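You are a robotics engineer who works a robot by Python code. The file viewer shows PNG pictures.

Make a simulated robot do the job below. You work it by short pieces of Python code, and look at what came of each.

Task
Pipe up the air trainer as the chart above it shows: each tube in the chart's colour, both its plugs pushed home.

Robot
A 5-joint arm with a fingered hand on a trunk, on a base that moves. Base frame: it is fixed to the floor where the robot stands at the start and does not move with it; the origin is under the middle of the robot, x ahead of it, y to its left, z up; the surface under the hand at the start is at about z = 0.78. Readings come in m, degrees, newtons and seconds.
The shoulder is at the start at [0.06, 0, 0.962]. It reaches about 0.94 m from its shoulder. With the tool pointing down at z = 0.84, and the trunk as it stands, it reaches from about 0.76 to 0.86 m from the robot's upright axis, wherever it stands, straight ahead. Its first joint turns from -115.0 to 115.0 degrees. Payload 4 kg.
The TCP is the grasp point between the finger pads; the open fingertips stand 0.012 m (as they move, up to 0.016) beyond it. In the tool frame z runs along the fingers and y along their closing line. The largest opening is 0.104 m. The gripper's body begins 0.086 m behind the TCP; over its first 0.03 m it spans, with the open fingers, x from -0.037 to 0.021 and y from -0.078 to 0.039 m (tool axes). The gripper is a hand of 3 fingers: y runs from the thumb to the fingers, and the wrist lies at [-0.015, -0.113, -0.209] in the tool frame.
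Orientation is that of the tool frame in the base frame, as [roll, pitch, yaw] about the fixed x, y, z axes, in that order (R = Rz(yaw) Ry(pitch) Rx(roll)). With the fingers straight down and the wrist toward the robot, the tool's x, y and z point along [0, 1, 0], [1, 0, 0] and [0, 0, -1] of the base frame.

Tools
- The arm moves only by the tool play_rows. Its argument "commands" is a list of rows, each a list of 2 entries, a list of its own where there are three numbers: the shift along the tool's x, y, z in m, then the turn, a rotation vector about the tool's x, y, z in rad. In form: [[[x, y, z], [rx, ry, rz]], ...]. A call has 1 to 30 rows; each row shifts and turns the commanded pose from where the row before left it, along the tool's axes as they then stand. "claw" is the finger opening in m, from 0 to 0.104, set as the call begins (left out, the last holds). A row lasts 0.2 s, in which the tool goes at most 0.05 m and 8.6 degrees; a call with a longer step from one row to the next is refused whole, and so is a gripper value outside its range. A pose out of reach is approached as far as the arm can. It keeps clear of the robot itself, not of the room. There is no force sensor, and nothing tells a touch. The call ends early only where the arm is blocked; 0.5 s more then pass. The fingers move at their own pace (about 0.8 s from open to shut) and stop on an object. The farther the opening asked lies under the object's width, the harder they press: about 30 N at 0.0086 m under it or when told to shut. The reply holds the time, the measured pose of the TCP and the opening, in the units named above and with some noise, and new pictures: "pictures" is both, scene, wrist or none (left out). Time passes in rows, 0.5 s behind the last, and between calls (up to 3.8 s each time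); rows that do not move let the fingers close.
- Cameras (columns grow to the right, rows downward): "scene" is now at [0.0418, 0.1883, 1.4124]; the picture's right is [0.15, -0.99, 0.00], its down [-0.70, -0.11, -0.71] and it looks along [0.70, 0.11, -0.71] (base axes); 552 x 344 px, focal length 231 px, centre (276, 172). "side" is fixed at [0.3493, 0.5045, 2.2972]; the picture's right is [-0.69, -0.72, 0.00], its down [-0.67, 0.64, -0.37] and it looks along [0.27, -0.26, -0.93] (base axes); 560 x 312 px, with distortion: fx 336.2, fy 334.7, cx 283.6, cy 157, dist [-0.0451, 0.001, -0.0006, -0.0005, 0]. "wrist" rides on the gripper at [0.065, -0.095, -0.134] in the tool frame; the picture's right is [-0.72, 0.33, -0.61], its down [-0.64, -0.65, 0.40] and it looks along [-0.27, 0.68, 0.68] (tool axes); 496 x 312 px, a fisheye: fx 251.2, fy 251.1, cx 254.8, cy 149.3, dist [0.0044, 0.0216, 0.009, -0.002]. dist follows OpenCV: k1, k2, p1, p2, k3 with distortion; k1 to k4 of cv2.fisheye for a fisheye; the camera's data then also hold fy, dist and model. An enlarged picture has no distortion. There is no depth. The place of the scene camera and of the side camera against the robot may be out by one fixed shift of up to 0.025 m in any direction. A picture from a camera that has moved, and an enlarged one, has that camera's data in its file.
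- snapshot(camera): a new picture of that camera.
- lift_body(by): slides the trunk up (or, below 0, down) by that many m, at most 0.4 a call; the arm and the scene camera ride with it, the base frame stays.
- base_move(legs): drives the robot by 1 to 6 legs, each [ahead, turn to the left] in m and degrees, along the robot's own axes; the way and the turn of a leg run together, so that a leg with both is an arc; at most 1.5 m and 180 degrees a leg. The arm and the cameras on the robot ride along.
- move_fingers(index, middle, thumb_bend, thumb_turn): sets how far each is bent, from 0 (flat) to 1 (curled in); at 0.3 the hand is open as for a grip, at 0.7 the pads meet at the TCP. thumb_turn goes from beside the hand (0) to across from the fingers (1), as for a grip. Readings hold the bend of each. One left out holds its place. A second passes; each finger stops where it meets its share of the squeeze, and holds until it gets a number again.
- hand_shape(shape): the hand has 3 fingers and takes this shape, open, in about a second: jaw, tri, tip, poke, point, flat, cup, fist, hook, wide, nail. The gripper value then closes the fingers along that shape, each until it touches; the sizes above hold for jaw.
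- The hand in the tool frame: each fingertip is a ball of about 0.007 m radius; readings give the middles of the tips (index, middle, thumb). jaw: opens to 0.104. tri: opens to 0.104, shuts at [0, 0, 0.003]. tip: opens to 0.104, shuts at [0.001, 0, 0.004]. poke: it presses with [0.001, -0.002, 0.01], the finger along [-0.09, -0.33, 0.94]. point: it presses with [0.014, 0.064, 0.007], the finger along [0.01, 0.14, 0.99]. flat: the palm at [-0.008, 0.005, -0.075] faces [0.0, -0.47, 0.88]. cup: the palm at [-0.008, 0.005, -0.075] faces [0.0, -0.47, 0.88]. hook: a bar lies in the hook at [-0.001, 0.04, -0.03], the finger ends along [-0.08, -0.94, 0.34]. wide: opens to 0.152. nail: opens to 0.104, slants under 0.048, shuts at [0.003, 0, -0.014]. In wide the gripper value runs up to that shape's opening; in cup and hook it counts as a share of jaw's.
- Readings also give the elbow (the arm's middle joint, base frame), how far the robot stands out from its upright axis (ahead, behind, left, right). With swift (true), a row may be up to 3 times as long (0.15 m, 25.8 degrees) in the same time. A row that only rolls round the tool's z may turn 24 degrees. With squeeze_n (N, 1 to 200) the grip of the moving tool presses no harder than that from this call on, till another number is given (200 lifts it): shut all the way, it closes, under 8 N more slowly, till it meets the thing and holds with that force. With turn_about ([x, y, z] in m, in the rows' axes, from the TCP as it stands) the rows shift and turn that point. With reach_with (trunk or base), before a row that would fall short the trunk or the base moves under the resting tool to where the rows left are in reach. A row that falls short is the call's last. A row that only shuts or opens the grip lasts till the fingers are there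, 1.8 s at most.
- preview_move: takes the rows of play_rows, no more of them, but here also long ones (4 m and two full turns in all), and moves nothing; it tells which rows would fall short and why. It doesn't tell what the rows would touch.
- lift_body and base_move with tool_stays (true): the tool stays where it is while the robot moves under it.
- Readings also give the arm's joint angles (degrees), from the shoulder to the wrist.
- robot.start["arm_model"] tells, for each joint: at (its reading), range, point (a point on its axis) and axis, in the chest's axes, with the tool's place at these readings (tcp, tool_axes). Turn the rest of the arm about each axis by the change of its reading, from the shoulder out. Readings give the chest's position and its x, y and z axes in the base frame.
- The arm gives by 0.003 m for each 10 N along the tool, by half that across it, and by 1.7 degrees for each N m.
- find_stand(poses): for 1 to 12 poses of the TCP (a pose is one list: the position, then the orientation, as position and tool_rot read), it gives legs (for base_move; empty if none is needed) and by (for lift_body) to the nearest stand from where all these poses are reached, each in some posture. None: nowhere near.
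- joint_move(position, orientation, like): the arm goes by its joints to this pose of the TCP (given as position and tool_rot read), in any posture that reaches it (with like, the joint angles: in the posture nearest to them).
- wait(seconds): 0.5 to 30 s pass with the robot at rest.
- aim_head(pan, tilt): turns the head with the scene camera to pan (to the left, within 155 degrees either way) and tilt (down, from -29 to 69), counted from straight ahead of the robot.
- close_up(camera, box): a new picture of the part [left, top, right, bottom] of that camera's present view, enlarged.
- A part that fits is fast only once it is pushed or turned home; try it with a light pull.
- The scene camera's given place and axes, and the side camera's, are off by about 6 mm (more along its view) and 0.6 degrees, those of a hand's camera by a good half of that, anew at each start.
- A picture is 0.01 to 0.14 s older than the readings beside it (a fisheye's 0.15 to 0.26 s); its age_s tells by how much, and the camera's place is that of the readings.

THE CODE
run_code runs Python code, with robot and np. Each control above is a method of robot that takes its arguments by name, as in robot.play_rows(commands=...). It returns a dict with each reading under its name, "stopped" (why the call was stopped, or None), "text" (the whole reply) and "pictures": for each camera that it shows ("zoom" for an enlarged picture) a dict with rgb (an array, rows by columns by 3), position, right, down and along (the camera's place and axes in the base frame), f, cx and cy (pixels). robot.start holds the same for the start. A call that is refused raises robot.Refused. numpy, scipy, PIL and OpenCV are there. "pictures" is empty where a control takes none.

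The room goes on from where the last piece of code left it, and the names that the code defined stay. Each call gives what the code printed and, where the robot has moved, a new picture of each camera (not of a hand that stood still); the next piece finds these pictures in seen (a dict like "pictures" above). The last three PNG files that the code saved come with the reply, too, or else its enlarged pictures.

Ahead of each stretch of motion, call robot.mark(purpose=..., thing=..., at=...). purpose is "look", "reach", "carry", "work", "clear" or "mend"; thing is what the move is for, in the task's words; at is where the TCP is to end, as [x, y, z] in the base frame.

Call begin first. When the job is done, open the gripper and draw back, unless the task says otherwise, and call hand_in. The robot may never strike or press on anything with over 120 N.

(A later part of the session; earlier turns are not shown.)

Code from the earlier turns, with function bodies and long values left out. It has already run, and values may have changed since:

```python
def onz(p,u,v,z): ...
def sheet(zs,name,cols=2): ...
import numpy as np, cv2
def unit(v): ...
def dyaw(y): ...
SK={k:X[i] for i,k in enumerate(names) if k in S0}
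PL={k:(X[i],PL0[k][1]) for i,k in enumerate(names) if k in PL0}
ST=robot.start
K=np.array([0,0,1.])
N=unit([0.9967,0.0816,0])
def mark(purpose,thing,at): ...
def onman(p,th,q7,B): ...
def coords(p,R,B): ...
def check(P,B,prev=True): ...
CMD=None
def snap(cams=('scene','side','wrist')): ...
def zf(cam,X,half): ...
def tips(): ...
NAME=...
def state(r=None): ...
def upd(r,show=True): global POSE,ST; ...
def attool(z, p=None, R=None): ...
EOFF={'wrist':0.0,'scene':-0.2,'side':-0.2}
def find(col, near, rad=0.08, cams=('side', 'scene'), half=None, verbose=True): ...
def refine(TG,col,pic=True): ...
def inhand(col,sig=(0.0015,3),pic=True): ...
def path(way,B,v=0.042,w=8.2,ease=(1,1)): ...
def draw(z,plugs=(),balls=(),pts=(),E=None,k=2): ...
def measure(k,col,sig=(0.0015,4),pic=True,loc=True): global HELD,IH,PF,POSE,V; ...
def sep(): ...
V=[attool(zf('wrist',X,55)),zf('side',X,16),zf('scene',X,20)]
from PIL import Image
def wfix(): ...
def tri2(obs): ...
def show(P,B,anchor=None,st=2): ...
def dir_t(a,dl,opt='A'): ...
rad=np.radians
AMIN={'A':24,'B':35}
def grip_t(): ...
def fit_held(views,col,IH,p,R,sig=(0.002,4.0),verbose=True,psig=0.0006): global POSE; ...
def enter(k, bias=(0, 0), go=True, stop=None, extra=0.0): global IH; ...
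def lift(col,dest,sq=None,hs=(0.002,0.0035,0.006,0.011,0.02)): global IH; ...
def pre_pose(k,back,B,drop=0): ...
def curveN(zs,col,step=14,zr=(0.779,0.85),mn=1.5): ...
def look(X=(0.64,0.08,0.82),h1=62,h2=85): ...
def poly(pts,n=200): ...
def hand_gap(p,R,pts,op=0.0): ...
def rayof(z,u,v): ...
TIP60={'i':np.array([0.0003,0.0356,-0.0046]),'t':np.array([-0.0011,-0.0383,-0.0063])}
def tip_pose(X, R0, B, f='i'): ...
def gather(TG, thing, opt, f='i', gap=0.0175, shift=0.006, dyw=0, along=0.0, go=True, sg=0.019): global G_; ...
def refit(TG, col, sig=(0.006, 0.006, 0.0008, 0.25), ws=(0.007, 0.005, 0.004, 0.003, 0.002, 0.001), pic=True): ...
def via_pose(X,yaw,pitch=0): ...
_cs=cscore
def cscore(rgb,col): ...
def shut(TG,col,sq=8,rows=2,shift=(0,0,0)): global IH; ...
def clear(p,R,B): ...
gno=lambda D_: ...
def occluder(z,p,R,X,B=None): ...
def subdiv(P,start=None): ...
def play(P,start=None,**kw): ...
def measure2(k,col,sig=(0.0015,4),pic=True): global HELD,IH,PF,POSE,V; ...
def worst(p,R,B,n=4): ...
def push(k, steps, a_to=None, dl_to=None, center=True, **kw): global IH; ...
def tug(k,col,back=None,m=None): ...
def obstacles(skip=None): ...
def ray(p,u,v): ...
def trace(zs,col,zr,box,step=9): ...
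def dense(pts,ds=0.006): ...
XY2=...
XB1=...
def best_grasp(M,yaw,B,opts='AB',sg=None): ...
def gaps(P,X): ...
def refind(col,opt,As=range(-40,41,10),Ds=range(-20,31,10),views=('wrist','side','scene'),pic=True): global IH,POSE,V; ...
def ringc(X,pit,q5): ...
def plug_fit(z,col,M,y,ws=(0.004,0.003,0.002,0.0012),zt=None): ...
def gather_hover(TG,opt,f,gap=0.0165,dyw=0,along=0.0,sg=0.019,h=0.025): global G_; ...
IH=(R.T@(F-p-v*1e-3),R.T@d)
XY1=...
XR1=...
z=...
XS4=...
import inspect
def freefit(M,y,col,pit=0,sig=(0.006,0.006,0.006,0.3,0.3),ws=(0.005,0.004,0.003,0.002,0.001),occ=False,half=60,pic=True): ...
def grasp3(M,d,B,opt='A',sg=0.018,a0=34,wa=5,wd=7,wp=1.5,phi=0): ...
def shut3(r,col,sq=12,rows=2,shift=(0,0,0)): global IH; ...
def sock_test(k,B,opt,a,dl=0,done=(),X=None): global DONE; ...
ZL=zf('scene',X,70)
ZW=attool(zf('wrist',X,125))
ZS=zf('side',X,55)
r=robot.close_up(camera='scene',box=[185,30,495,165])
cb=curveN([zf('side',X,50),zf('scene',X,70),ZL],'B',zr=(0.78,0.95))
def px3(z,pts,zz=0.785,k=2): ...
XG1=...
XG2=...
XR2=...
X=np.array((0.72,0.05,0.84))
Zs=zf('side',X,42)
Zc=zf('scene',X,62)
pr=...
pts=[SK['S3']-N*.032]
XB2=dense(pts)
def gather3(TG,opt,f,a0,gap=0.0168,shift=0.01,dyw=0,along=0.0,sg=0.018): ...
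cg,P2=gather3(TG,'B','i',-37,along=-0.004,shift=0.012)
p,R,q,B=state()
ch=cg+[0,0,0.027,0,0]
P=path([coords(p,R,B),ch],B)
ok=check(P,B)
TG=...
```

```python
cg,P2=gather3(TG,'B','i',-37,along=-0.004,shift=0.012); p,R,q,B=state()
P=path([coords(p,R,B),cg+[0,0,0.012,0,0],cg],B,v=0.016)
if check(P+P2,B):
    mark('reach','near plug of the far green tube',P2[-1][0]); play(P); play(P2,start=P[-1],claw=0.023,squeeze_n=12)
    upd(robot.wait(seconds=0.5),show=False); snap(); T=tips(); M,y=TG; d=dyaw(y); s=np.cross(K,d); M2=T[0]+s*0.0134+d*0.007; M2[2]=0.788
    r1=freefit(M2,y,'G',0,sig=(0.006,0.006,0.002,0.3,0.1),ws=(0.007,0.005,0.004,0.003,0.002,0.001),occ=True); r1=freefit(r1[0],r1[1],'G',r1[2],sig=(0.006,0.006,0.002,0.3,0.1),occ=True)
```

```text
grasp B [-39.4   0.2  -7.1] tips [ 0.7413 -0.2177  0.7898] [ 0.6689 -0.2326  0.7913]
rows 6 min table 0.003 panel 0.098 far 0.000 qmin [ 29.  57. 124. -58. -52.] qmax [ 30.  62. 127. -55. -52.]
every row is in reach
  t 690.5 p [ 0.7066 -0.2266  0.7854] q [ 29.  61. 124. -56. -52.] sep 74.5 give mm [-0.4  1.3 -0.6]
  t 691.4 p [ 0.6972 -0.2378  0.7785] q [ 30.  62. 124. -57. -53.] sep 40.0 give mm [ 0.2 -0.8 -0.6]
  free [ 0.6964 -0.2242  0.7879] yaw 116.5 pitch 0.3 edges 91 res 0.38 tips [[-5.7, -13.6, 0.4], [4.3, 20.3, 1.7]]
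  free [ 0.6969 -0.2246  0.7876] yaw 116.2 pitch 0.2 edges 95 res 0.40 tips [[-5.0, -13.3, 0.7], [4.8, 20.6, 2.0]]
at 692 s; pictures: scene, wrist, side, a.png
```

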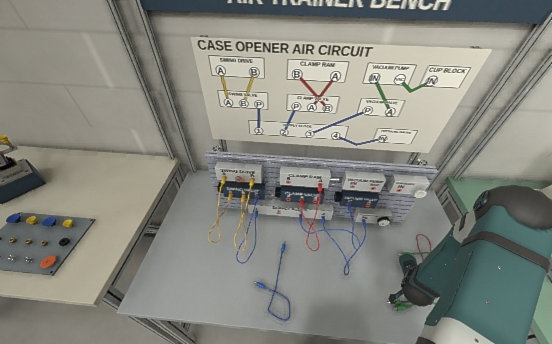

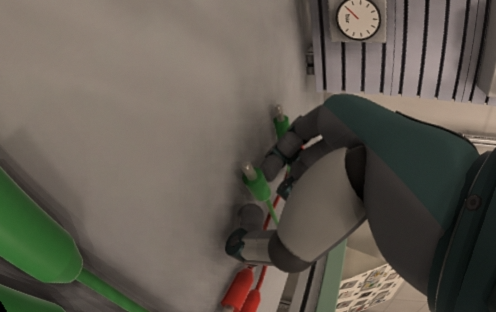

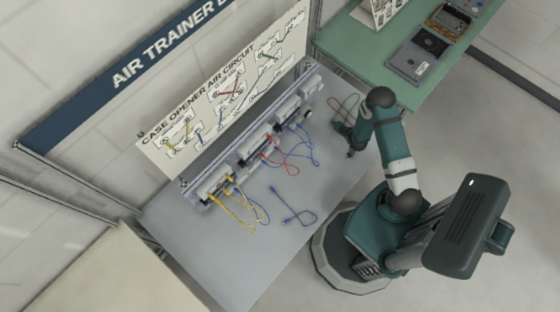

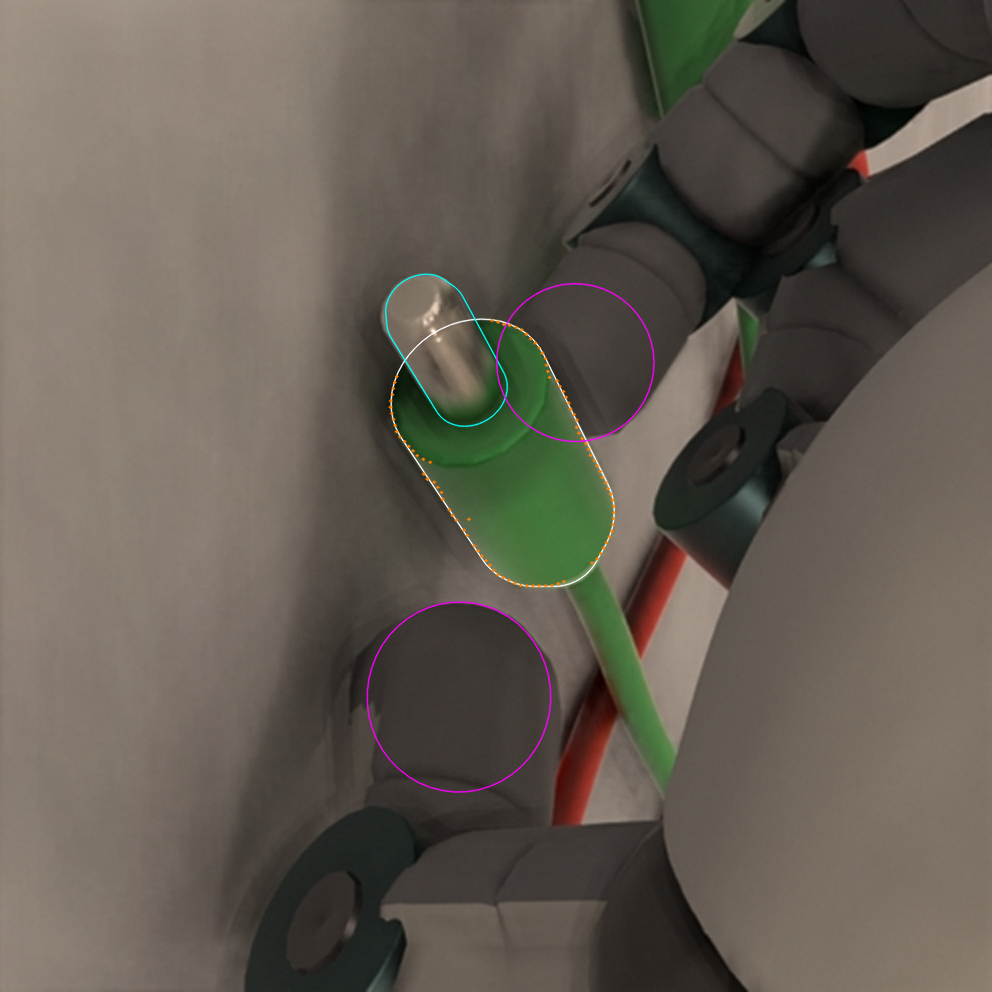

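```python
shut3(r1,'G',sq=8,shift=(-1.5,-1.0,-1.2))
```

```text
t 693.3 p [ 0.699  -0.2381  0.7787] q [ 30.  62. 124. -57. -52.] sep 26.9 give mm [ 0.6 -0.3  0.8]
  sep 26.9 [[0.0033, 0.0103, -0.0136], [0.0027, -0.0166, -0.0148]]
  fit: moved mm [ 0.6  0.4 -1.5] turned 7.3 pose [0. 0. 0.] edges [('wrist', 69, 0, 0.54), ('side', 0, 0, 0), ('scene', 0, 0, 0)] tip sd [1.6 1.4 1.3]
  a -39.4 delta -13.8 sg 18.7 off [-0.1  0.7 -0.4]
at 693 s; pictures: scene, wrist, side, a.png
```

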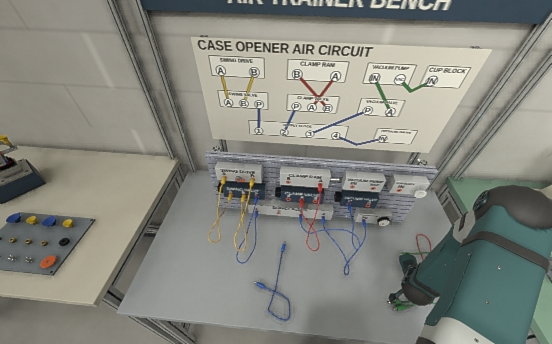

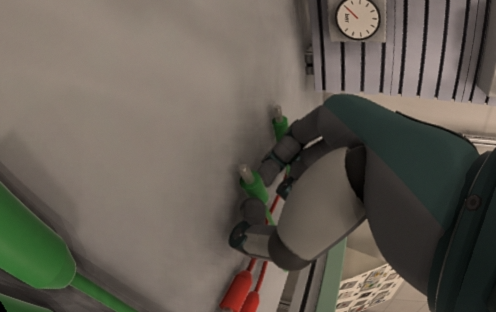

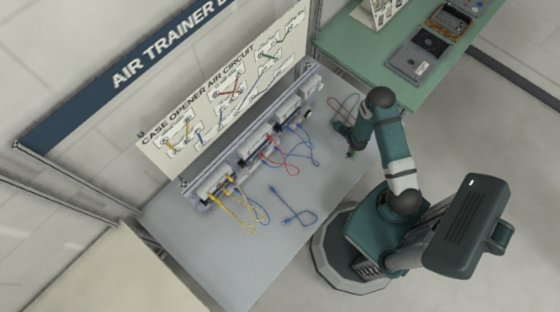

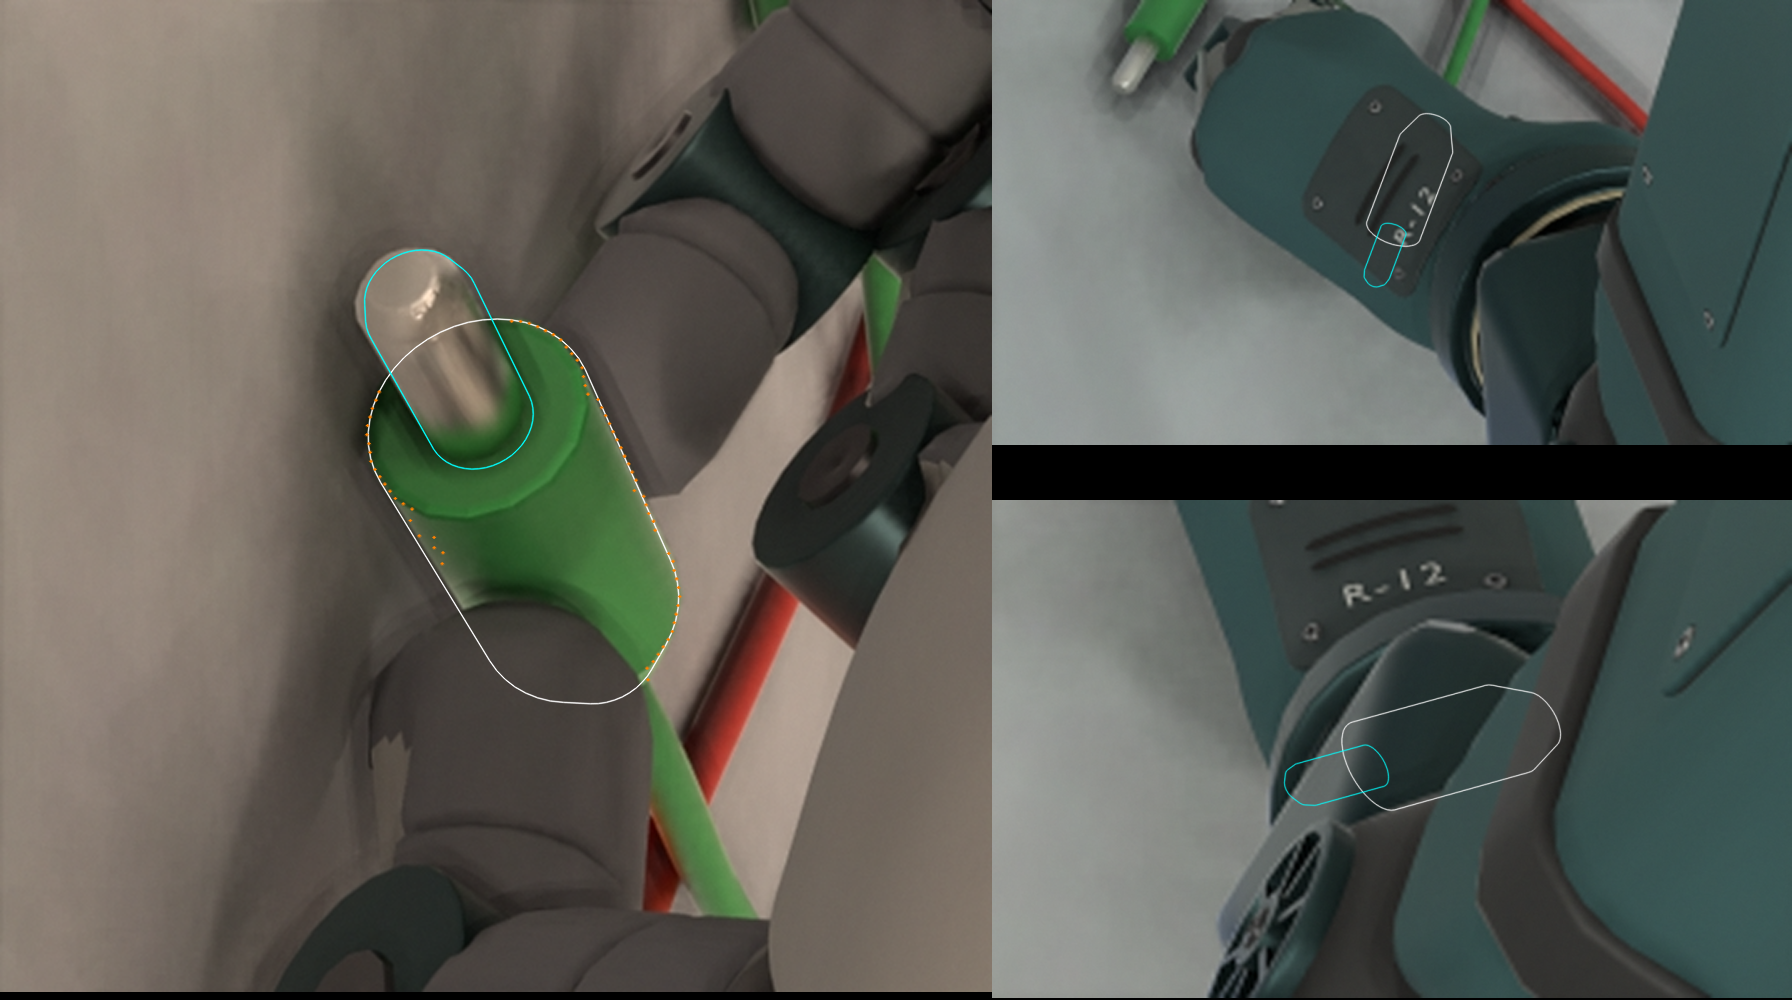

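```python
from scipy.optimize import brentq
def level_pose(G,q5,B,tp,slope=0.0):
    mid=(tp[0]+tp[2])/2; ax=unit(tp[0]-tp[2])
    def mk(th):
        p_=np.array(G,float)
        for i in range(3): R_=onman(p_,th,q5,B); p_=G-R_@mid
        return p_,R_
    th=brentq(lambda th:(mk(th)[1]@ax)[2]-slope,rad(95),rad(175)); return mk(th)
def lean_turn(q5_to,move,n=14,dz=0.0,slope=None):
    p,R,q,B=state(); tp=np.array(ST['fingertips']); G0=p+R@(tp[0]+tp[2])/2; s0=(R@unit(tp[0]-tp[2]))[2]; s1=s0 if slope is None else slope; P=[]
    sp=np.minimum(1,np.minimum((np.arange(n)+1)/2.2,(n-np.arange(n))/2.5)); fs=np.cumsum(sp)/sp.sum()
    for f in fs: P.append(level_pose(G0+move(f)+K*dz*min(1,f*4),q[4]+(rad(q5_to)-q[4])*f,B,tp,s0+(s1-s0)*f))
    for p_,R_ in P[::3]+[P[-1]]:
        dd=np.cross(R_[:,1],K)*(1 if IH[1][0]<0 else -1); c=clear(p_,R_,B); print('   head %.0f'%np.degrees(np.arctan2(dd[1],dd[0])),'a %.0f'%np.degrees(np.arcsin(R_[:,2]@unit(dd))),p_.round(3),np.degrees(c[2]).round(0),np.round(c[:2],3))
    print('   G0',G0.round(4),'slope %.3f'%s0); return P
def arc(r,h0,h1):
    h0,h1=rad(h0),rad(h1); s=np.sign(h1-h0)
    return lambda f:s*r*np.array([np.sin(h0+(h1-h0)*f)-np.sin(h0),np.cos(h0)-np.cos(h0+(h1-h0)*f),0])
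P=lean_turn(50,arc(0.04,114,30),n=16,slope=0.0); ok=check(P,B)
XP=dense([PL['G2b'][0]-dyaw(PL['G2b'][1])*.015,PL['G2b'][0]+dyaw(PL['G2b'][1])*.03],0.004); print(gaps(P,XP),gaps(P,XG1),gaps(P,XS4))
```

```text
head 98 a -35 [ 0.698 -0.236  0.778] [ 31.  61. 123. -54. -49.] [0.002 0.11 ]
   head 83 a -19 [ 0.693 -0.222  0.776] [ 31.  58. 123. -42. -29.] [0.002 0.11 ]
   head 66 a -5 [ 0.693 -0.208  0.774] [ 31.  57. 122. -38.  -8.] [0.002 0.115]
   head 50 a 8 [ 0.698 -0.194  0.774] [ 31.  58. 123. -41.  13.] [0.001 0.123]
   head 34 a 23 [ 0.708 -0.183  0.774] [ 30.  61. 125. -50.  35.] [0.    0.134]
   head 24 a 37 [ 0.717 -0.177  0.775] [ 30.  66. 125. -62.  50.] [-0.001  0.135]
   head 24 a 37 [ 0.717 -0.177  0.775] [ 30.  66. 125. -62.  50.] [-0.001  0.135]
   G0 [ 0.6938 -0.2277  0.7879] slope -0.040
rows 16 min table -0.001 panel 0.109 far 0.000 qmin [ 30.  57. 122. -62. -49.] qmax [ 31.  66. 125. -38.  50.]
every row is in reach
[17, 19, 20, 22, 23, 25, 26, 28, 29, 29, 29, 29, 29, 29, 28, 27] [45, 47, 48, 49, 50, 52, 55, 57, 59, 61, 64, 66, 67, 64, 58, 54] [112, 112, 113, 115, 118, 121, 124, 128, 131, 132, 133, 134, 129, 123, 119, 117]
at 693 s; pictures: scene, wrist, side
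```

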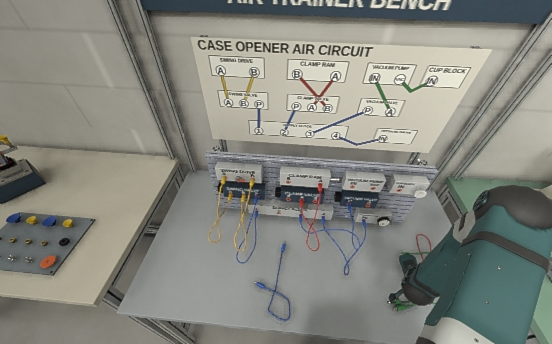

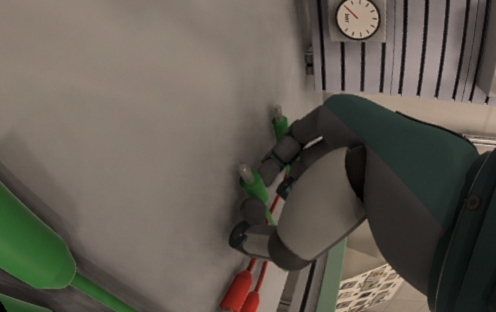

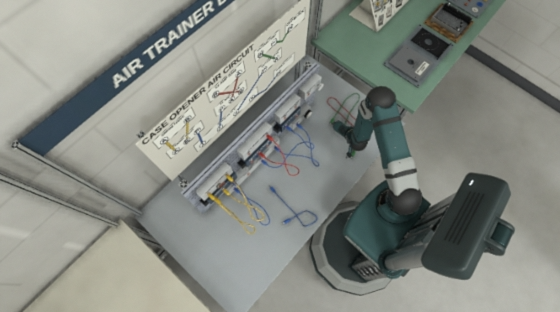

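```python
P=lean_turn(50,arc(0.04,114,30),n=16,slope=0.0,dz=0.001)
if check(P,B):
    mark('carry','green plug to socket '+NAME['VVA'],P[-1][0]); play(P); wfix()
    g,sg=grip_t(); n=dir_t(30,-10,'B'); IH=(g+n*sg,n); IH=inhand('G',sig=(0.003,12))
```

```text
head 98 a -35 [ 0.698 -0.236  0.778] [ 31.  61. 123. -54. -49.] [0.002 0.11 ]
   head 83 a -19 [ 0.693 -0.222  0.776] [ 31.  58. 123. -42. -29.] [0.003 0.11 ]
   head 66 a -5 [ 0.693 -0.208  0.775] [ 31.  57. 123. -38.  -8.] [0.003 0.115]
   head 50 a 8 [ 0.698 -0.194  0.775] [ 31.  58. 124. -41.  13.] [0.002 0.123]
   head 34 a 23 [ 0.708 -0.183  0.775] [ 30.  61. 125. -50.  35.] [0.001 0.134]
   head 24 a 37 [ 0.717 -0.177  0.776] [ 30.  66. 125. -62.  50.] [0.    0.135]
   head 24 a 37 [ 0.717 -0.177  0.776] [ 30.  66. 125. -62.  50.] [0.    0.135]
   G0 [ 0.6938 -0.2277  0.7879] slope -0.040
rows 16 min table 0.000 panel 0.109 far 0.000 qmin [ 30.  57. 122. -62. -49.] qmax [ 31.  66. 125. -38.  50.]
every row is in reach
  t 697.0 p [ 0.716  -0.1773  0.7755] q [ 30.  66. 125. -62.  50.] sep 21.7 give mm [-1.4  0.2 -0.3]
  fit: moved mm [-1.   1.5  1.3] turned 9.1 pose [ 0.8 -0.1  0.5] edges [('wrist', 74, 1, 0.76), ('side', 76, 5, 0.74), ('scene', 38, 7, 0.47)] tip sd [0.5 0.6 1.3]
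  a 23.0 delta -4.1 sg 17.5 off [-0.6  0.5  1.5]
at 697 s; pictures: scene, wrist, side, a.png
```

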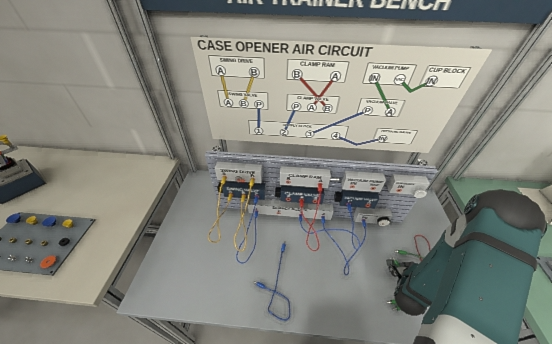

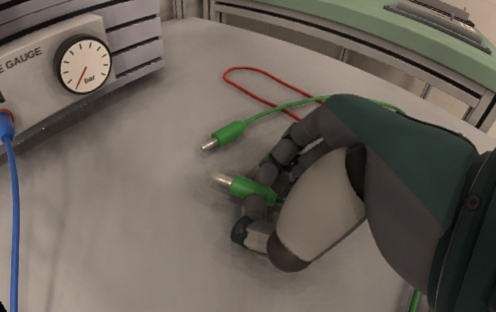

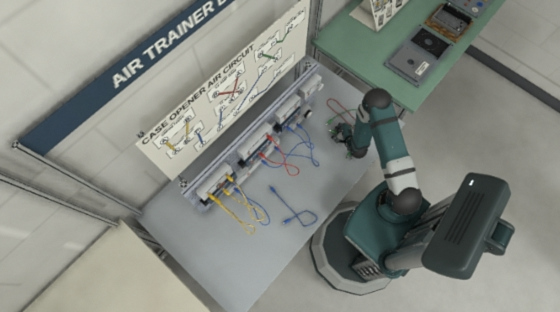

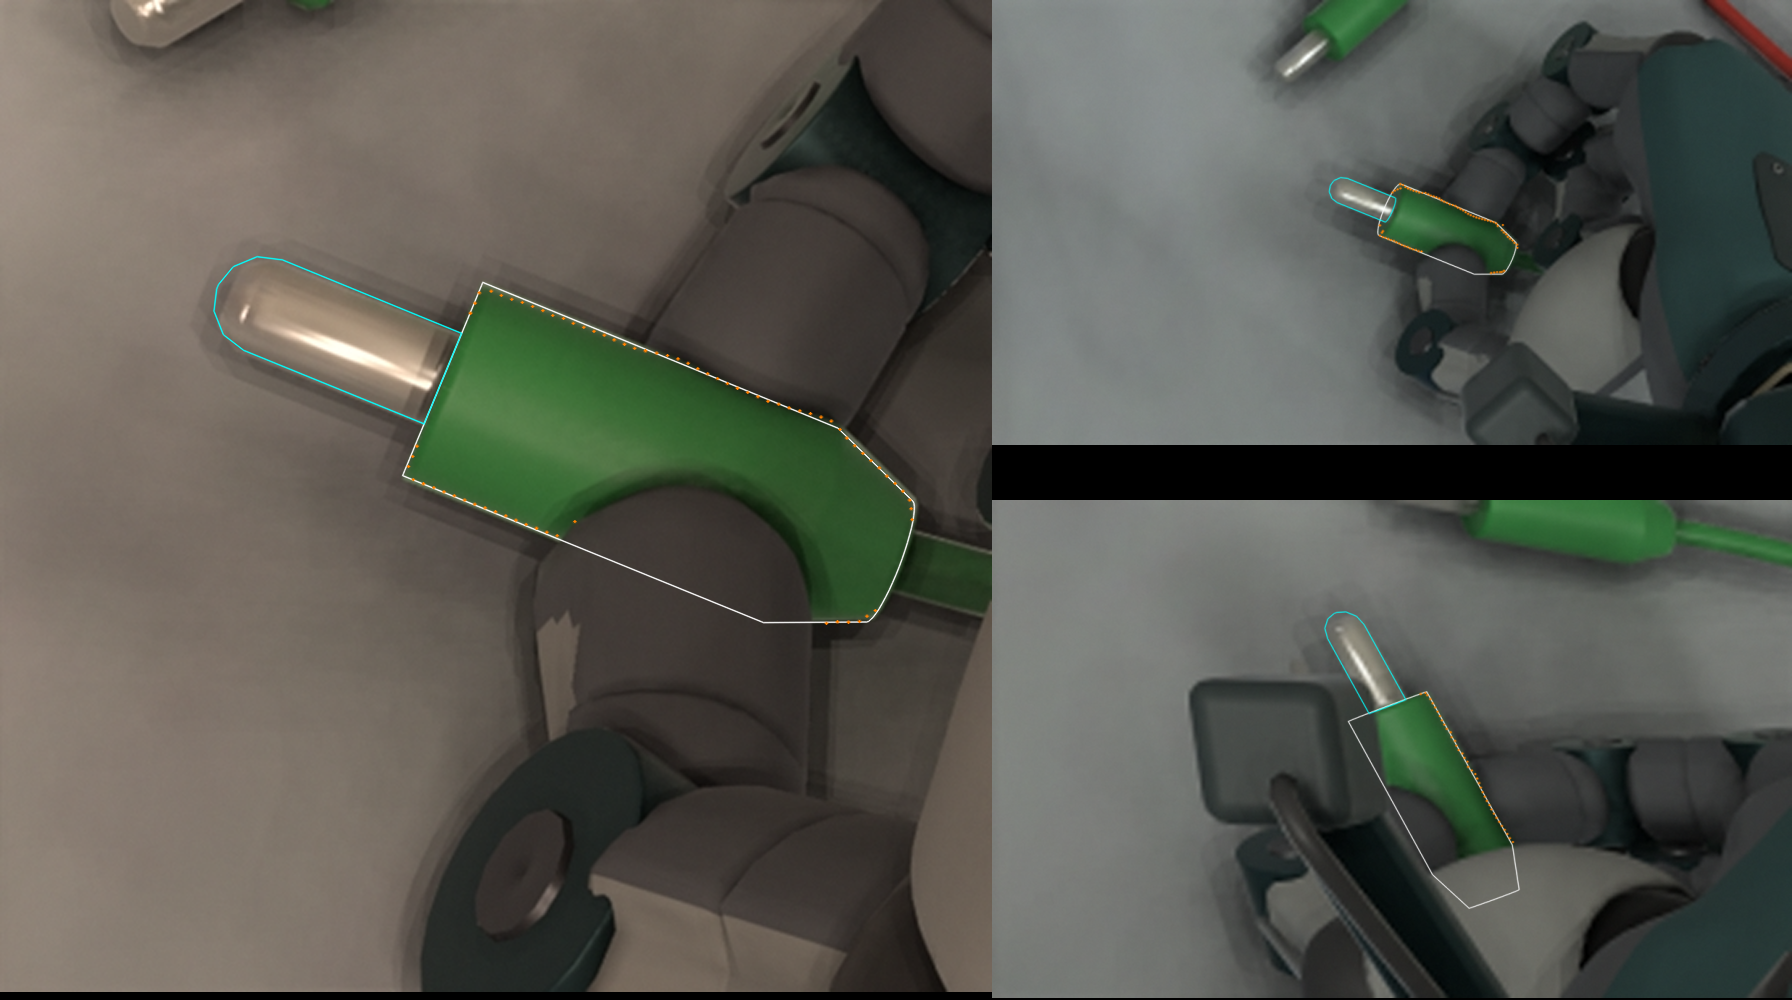

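```python
k='VVA'; XL=np.vstack([XY2,XB1,XY1,XR1,XB2])
if lift('G',k,sq=16):
    p,R,q,B=state()
    for a in(8,12,16,20,24): print(a,sock_test(k,B,'B',a))
    c0=coords(p,R,B); cp=pre_pose(k,0.028,B,drop=0)
    way=[c0,via_pose([0.755,-0.125,0.865],25,5),cp]; print([np.r_[w[:3].round(3),np.degrees(w[3:]).round(0)] for w in way])
    P=path(way,B); ok=check(P,B); print(gaps(P,XL)); print(gaps(P,XS4)); show(P,B)
```

```text
t 698.8 p [ 0.7163 -0.1775  0.7944] q [ 30.  62. 128. -61.  50.] sep 20.9 give mm [-1.1 -0.  -1.4]
  fit: moved mm [-0.3 -0.3  0.6] turned 1.1 pose [ 0.6 -0.6  0.8] edges [('wrist', 75, 1, 0.81), ('side', 77, 3, 0.89), ('scene', 35, 4, 0.4)] tip sd [0.6 0.6 1.2]
  a 22.4 delta -3.2 sg 17.5 off [-0.7  0.6  1.9]
8 ([(-10, 40, 5), (0, 37, 5)], array([11., 43., 98., 33., 81.]), 0)
12 ([(0, 39, 5), (3, 37, 5)], array([ 11.,  42., 101.,  27.,  83.]), 0)
16 ([(5, 39, 5), (9, 36, 5)], array([ 11.,  41., 104.,  22.,  85.]), 0)
20 ([(6, 39, 5), (17, 36, 5)], array([ 11.,  40., 107.,  17.,  88.]), 0)
24 ([(8, 38, 5), (25, 35, 5)], array([ 11.,  39., 110.,  12.,  90.]), 0)
[array([  0.717,  -0.178,   0.795, 129.   ,  50.   ]), array([  0.757,  -0.121,   0.853, 150.   ,  59.   ]), array([  0.808,  -0.044,   0.923, 163.   ,  92.   ])]
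rows 8 min table 0.029 panel 0.021 far 0.000 qmin [ 11.  36. 114. -54.  51.] qmax [ 29.  59. 128.  12.  92.]
every row is in reach
[87, 95, 89, 75, 60, 46, 40, 39]
[107, 91, 78, 70, 70, 70, 75, 76]
[ 0.722 -0.17   0.803] [ 29.  59. 128. -54.  51.] [0.029 0.122] head 27 pitch 13 
[ 0.748 -0.134  0.841] [ 23.  47. 125. -25.  56.] [0.06 0.08] head 26 pitch 6 
[ 0.782 -0.083  0.889] [ 17.  40. 118.   1.  72.] [0.1   0.046] head 18 pitch 2 
[ 0.804 -0.05   0.918] [ 12.  37. 114.  11.  89.] [0.125 0.021] head 6 pitch 1 
[ 0.808 -0.044  0.923] [ 11.  36. 114.  12.  92.] [0.129 0.021] head 4 pitch 1
at 699 s; pictures: scene, wrist, side, a.png, b.png
```

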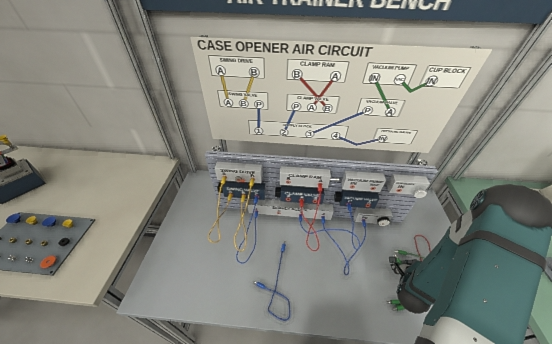

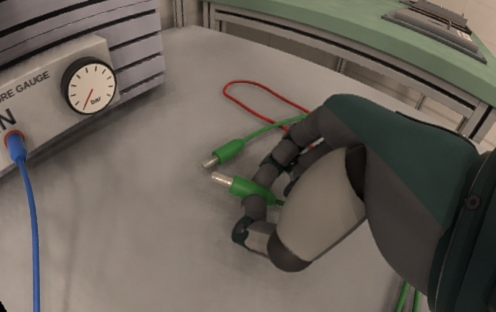

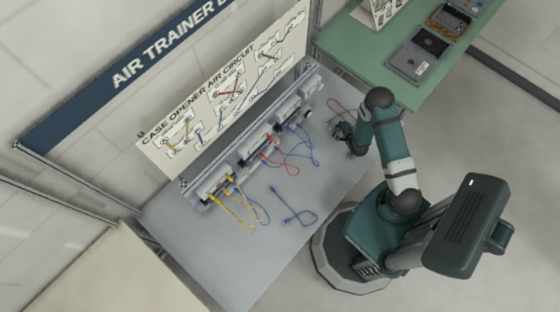

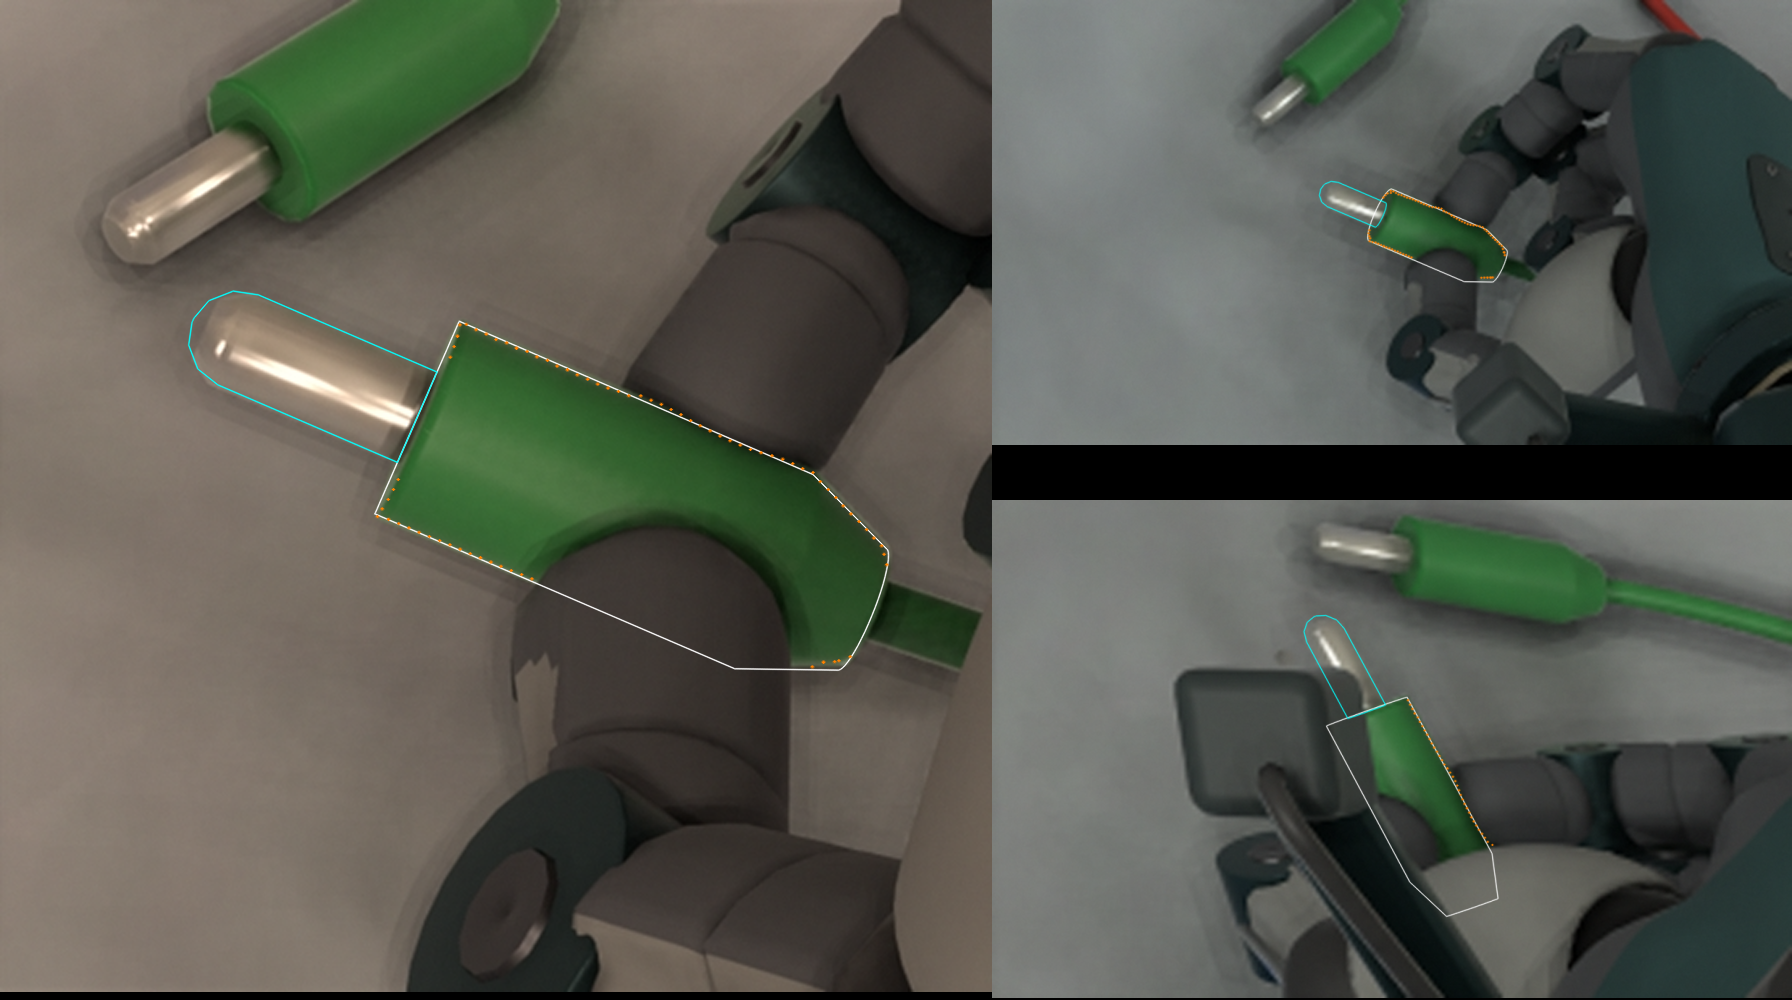

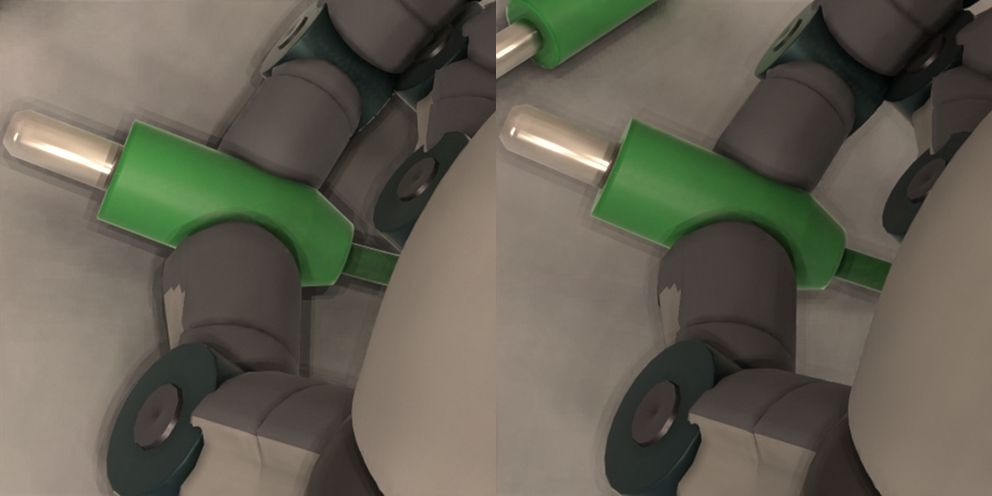

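```python
P=path(way,B,v=0.032,w=7)
if check(P,B):
    mark('carry','plug to socket '+NAME[k],P[-1][0]); play(P,start=CMD); wfix()
    if sep()>17: measure(k,'G',sig=(0.002,8))
    else: print('LOST')
```

```text
rows 10 min table 0.027 panel 0.021 far 0.000 qmin [ 11.  36. 114. -56.  50.] qmax [ 29.  59. 128.  12.  92.]
every row is in reach
  t 701.5 p [ 0.8071 -0.044   0.9223] q [ 11.  36. 114.  12.  92.] sep 20.7 give mm [-0.9  0.  -1.1]
  localize [('VPV', 0.7)] shift mm [ 0.9 -0.7  0.1] deg [ 0.02  0.02 -0.01] res [-0. -0.]
  fit: moved mm [ 0.  -0.7 -0.8] turned 2.7 pose [ 0.  -0.4  0.2] edges [('wrist', 74, 1, 1.17), ('side', 15, 24, 0.46), ('scene', 41, 0, 0.61)] tip sd [0.3 0.3 0.9]
  a 21.5 delta -0.7 sg 17.0 off [-0.5  0.   1.3]
  tip off [-13.4  -3.    0.6] face off [-28.4  -2.1   0.4] dir deg [-3.6  0.7]
at 702 s; pictures: scene, wrist, side, a.png
```

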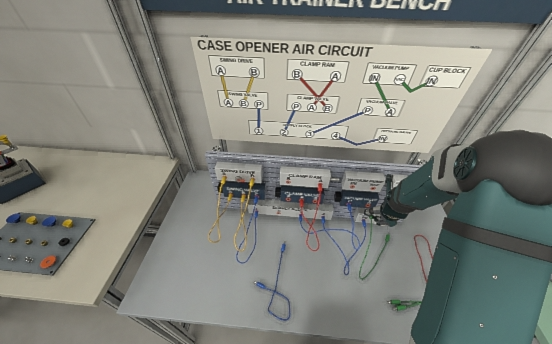

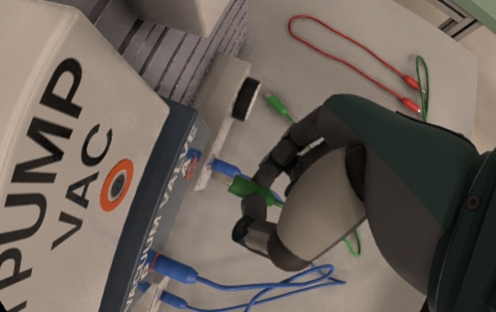

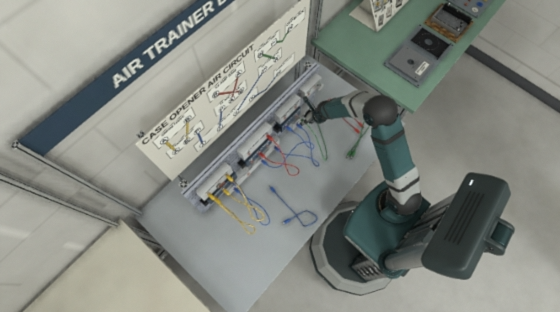

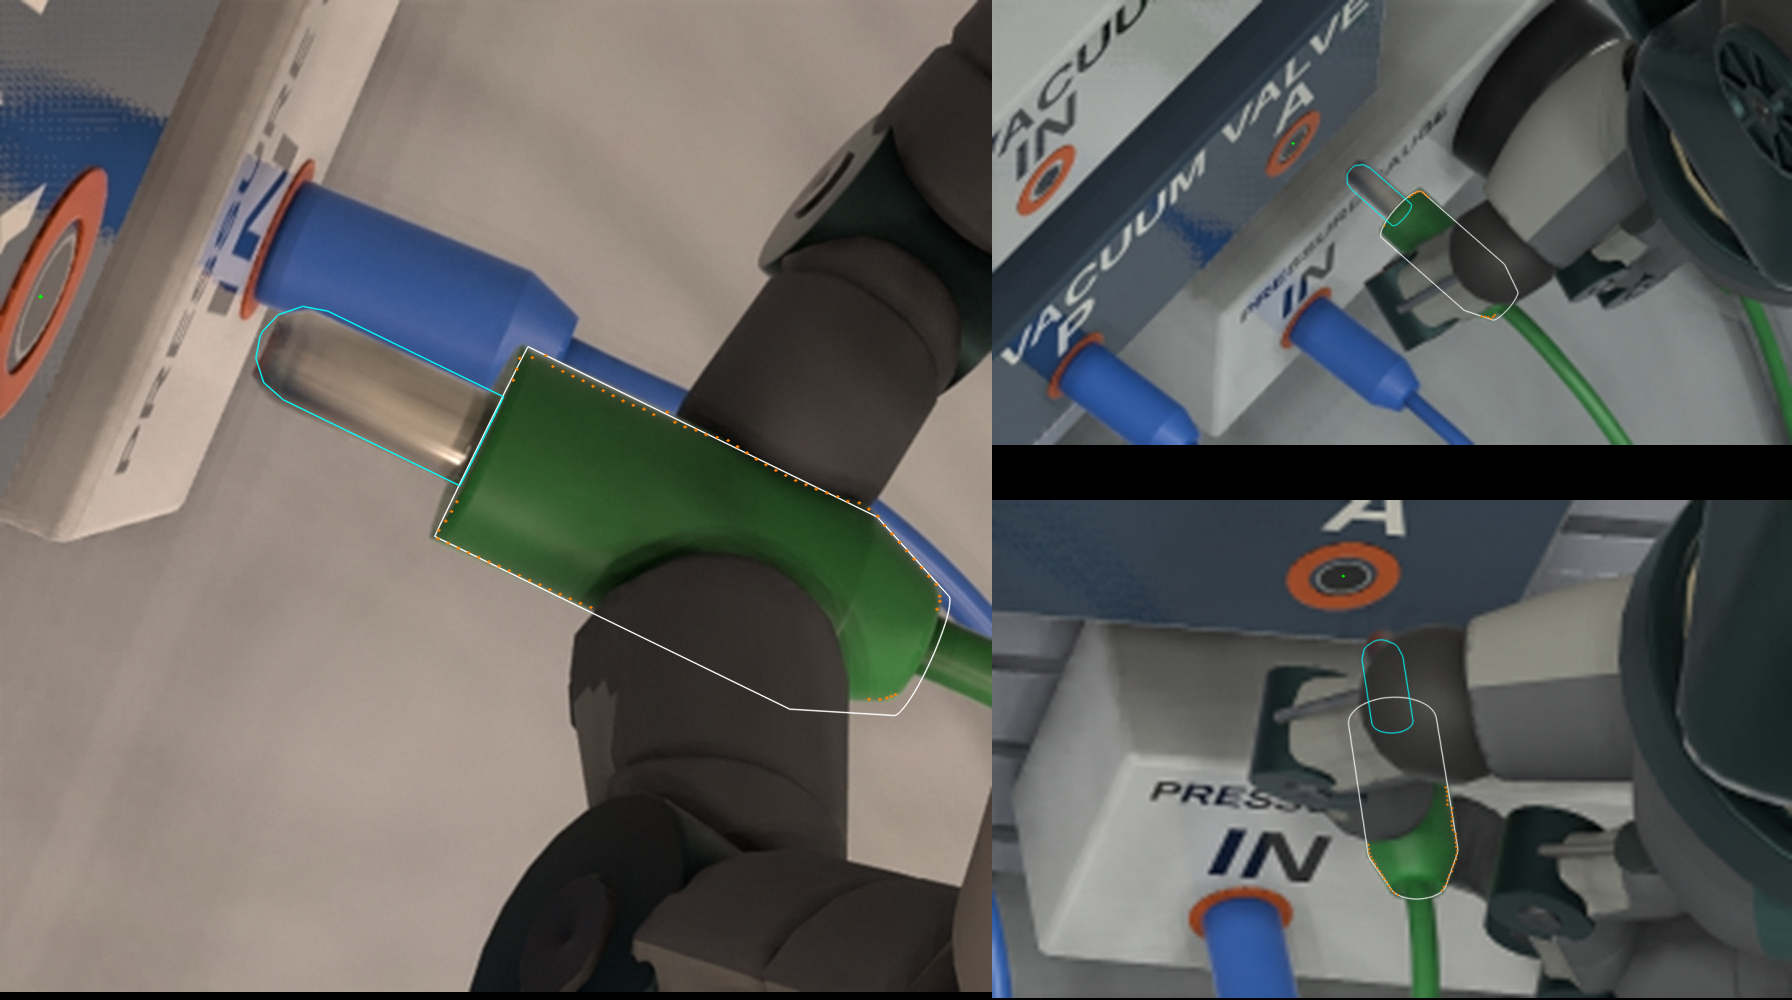

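```python
AMIN['B']=21
enter(k,stop=-0.002); measure(k,'G',sig=(0.0015,4))
```

```text
rows 2 min table 0.129 panel 0.012 far 0.000 qmin [ 11.  37. 111.  13.  89.] qmax [ 11.  38. 112.  14.  89.]
every row is in reach
  t 702.4 p [ 0.818  -0.0421  0.9215] q [ 11.  38. 112.  14.  89.] sep 20.7 give mm [-0.2  1.2 -0.8]
  localize [('VPV', 0.7), ('VVA', 2.0)] shift mm [ 0.1 -0.8  0.8] deg [-0.05  0.07 -0.01] res [-0.1  0.   1.3 -0.3]
  fit: moved mm [0.  0.  0.1] turned 0.2 pose [ 0.2 -0.   0.1] edges [('wrist', 75, 1, 1.22), ('side', 17, 23, 0.31), ('scene', 42, 1, 0.65)] tip sd [0.2 0.2 0.8]
  a 21.3 delta -0.8 sg 17.0 off [-0.5  0.1  1.3]
  tip off [-2.5  0.2  0.1] face off [-17.5   0.2   0.1] dir deg [-0.2  0.2]
at 702 s; pictures: scene, wrist, side, a.png
```

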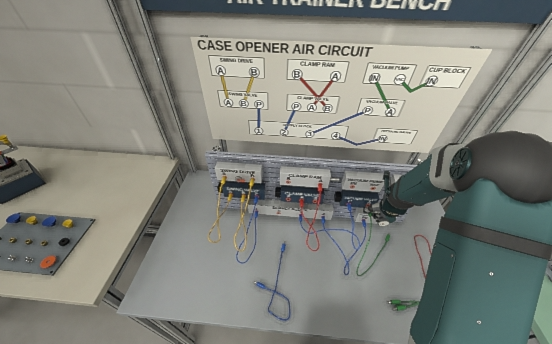

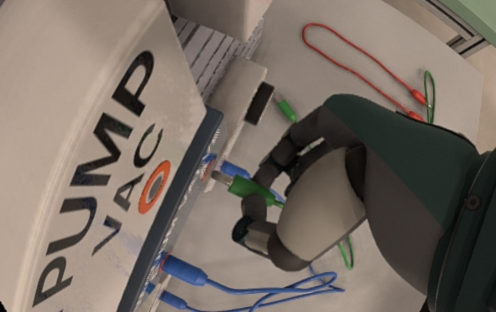

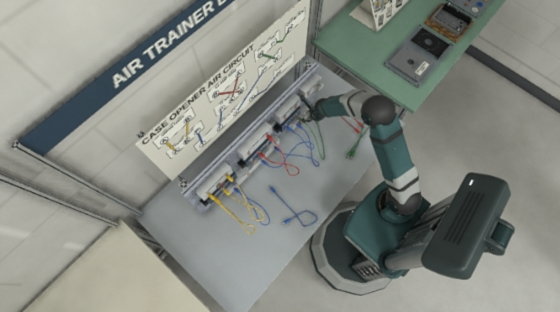

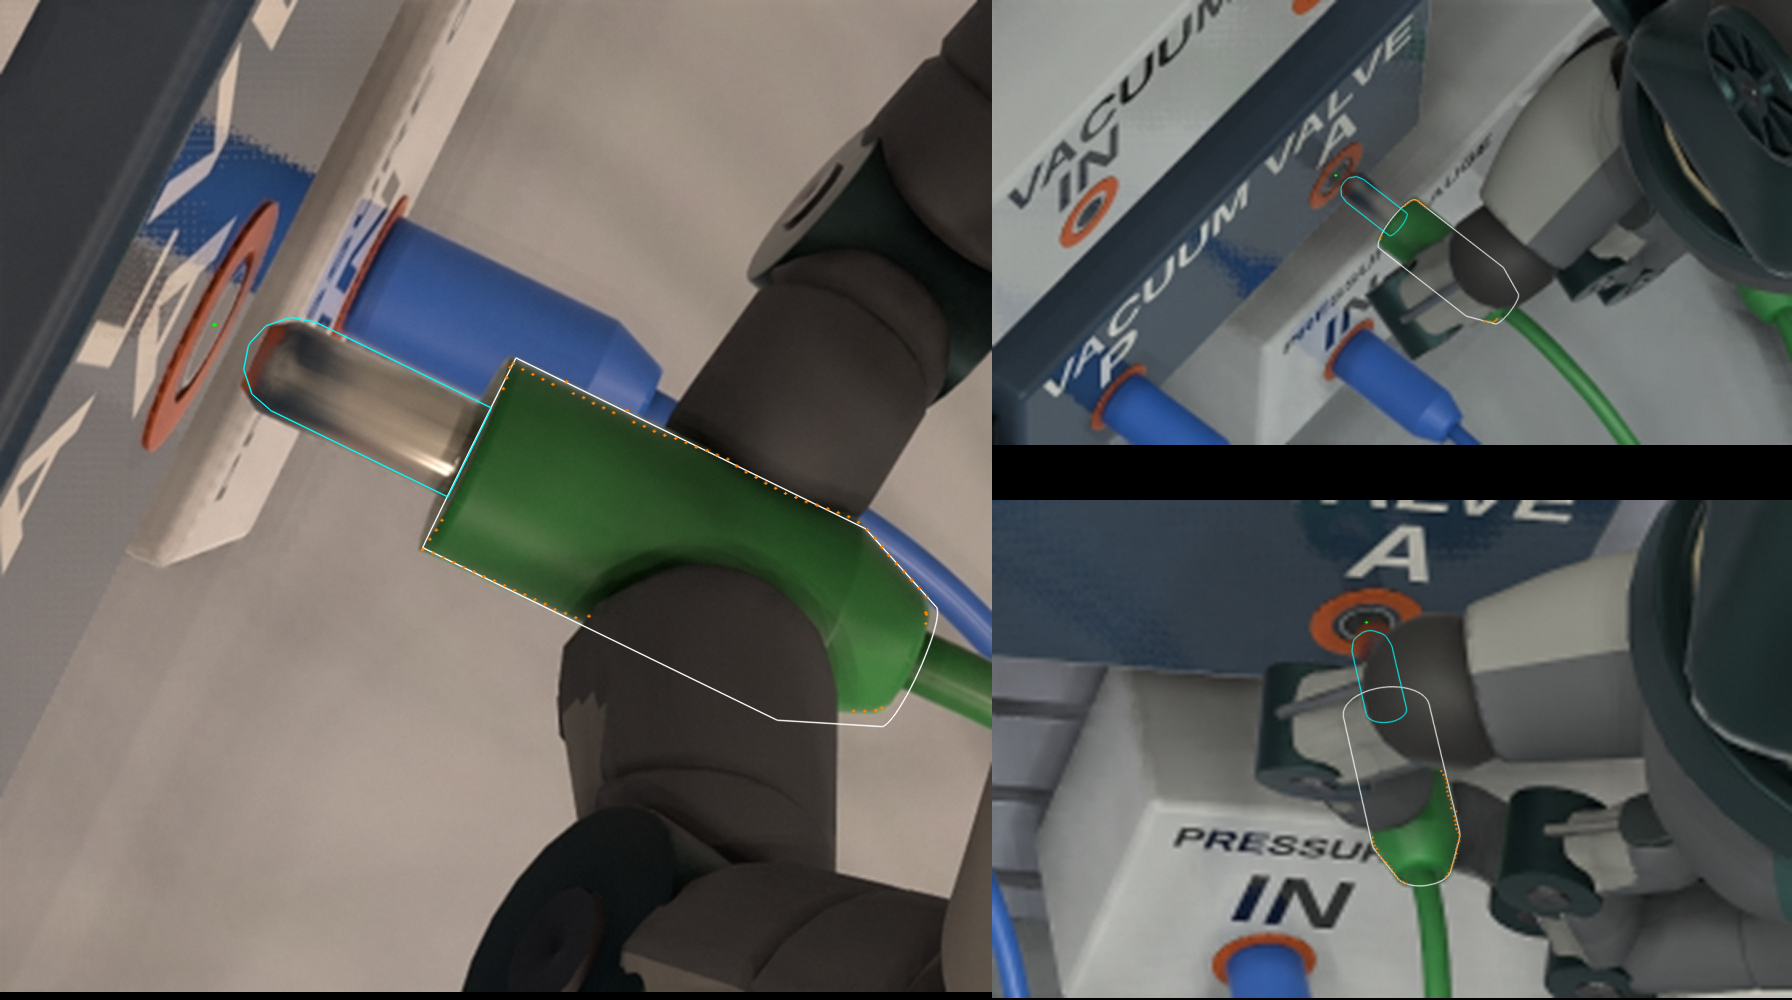

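```python
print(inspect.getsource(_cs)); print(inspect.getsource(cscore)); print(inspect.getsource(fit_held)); print(EOFF)
z=V[0]; a=z['rgb'].astype(float); 
for u,v in((240,235),(228,235),(222,232),(216,230),(300,212),(300,205),(300,200),(300,250),(440,320),(420,340),(210,290)): print((u,v),a[v,u],round(float(cscore(z['rgb'],'G')[v,u]),2))
Image.fromarray(np.hstack([z['rgb'],np.repeat((np.clip(cscore(z['rgb'],'G'),0,1)*255).astype(np.uint8)[:,:,None],3,2)])).resize((1984,992)).save('a.png')
```

```text
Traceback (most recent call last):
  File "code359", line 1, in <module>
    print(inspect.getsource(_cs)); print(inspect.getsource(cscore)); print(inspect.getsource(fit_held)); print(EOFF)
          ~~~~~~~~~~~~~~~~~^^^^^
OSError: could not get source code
at 702 s; pictures: none, as the robot has not moved
```

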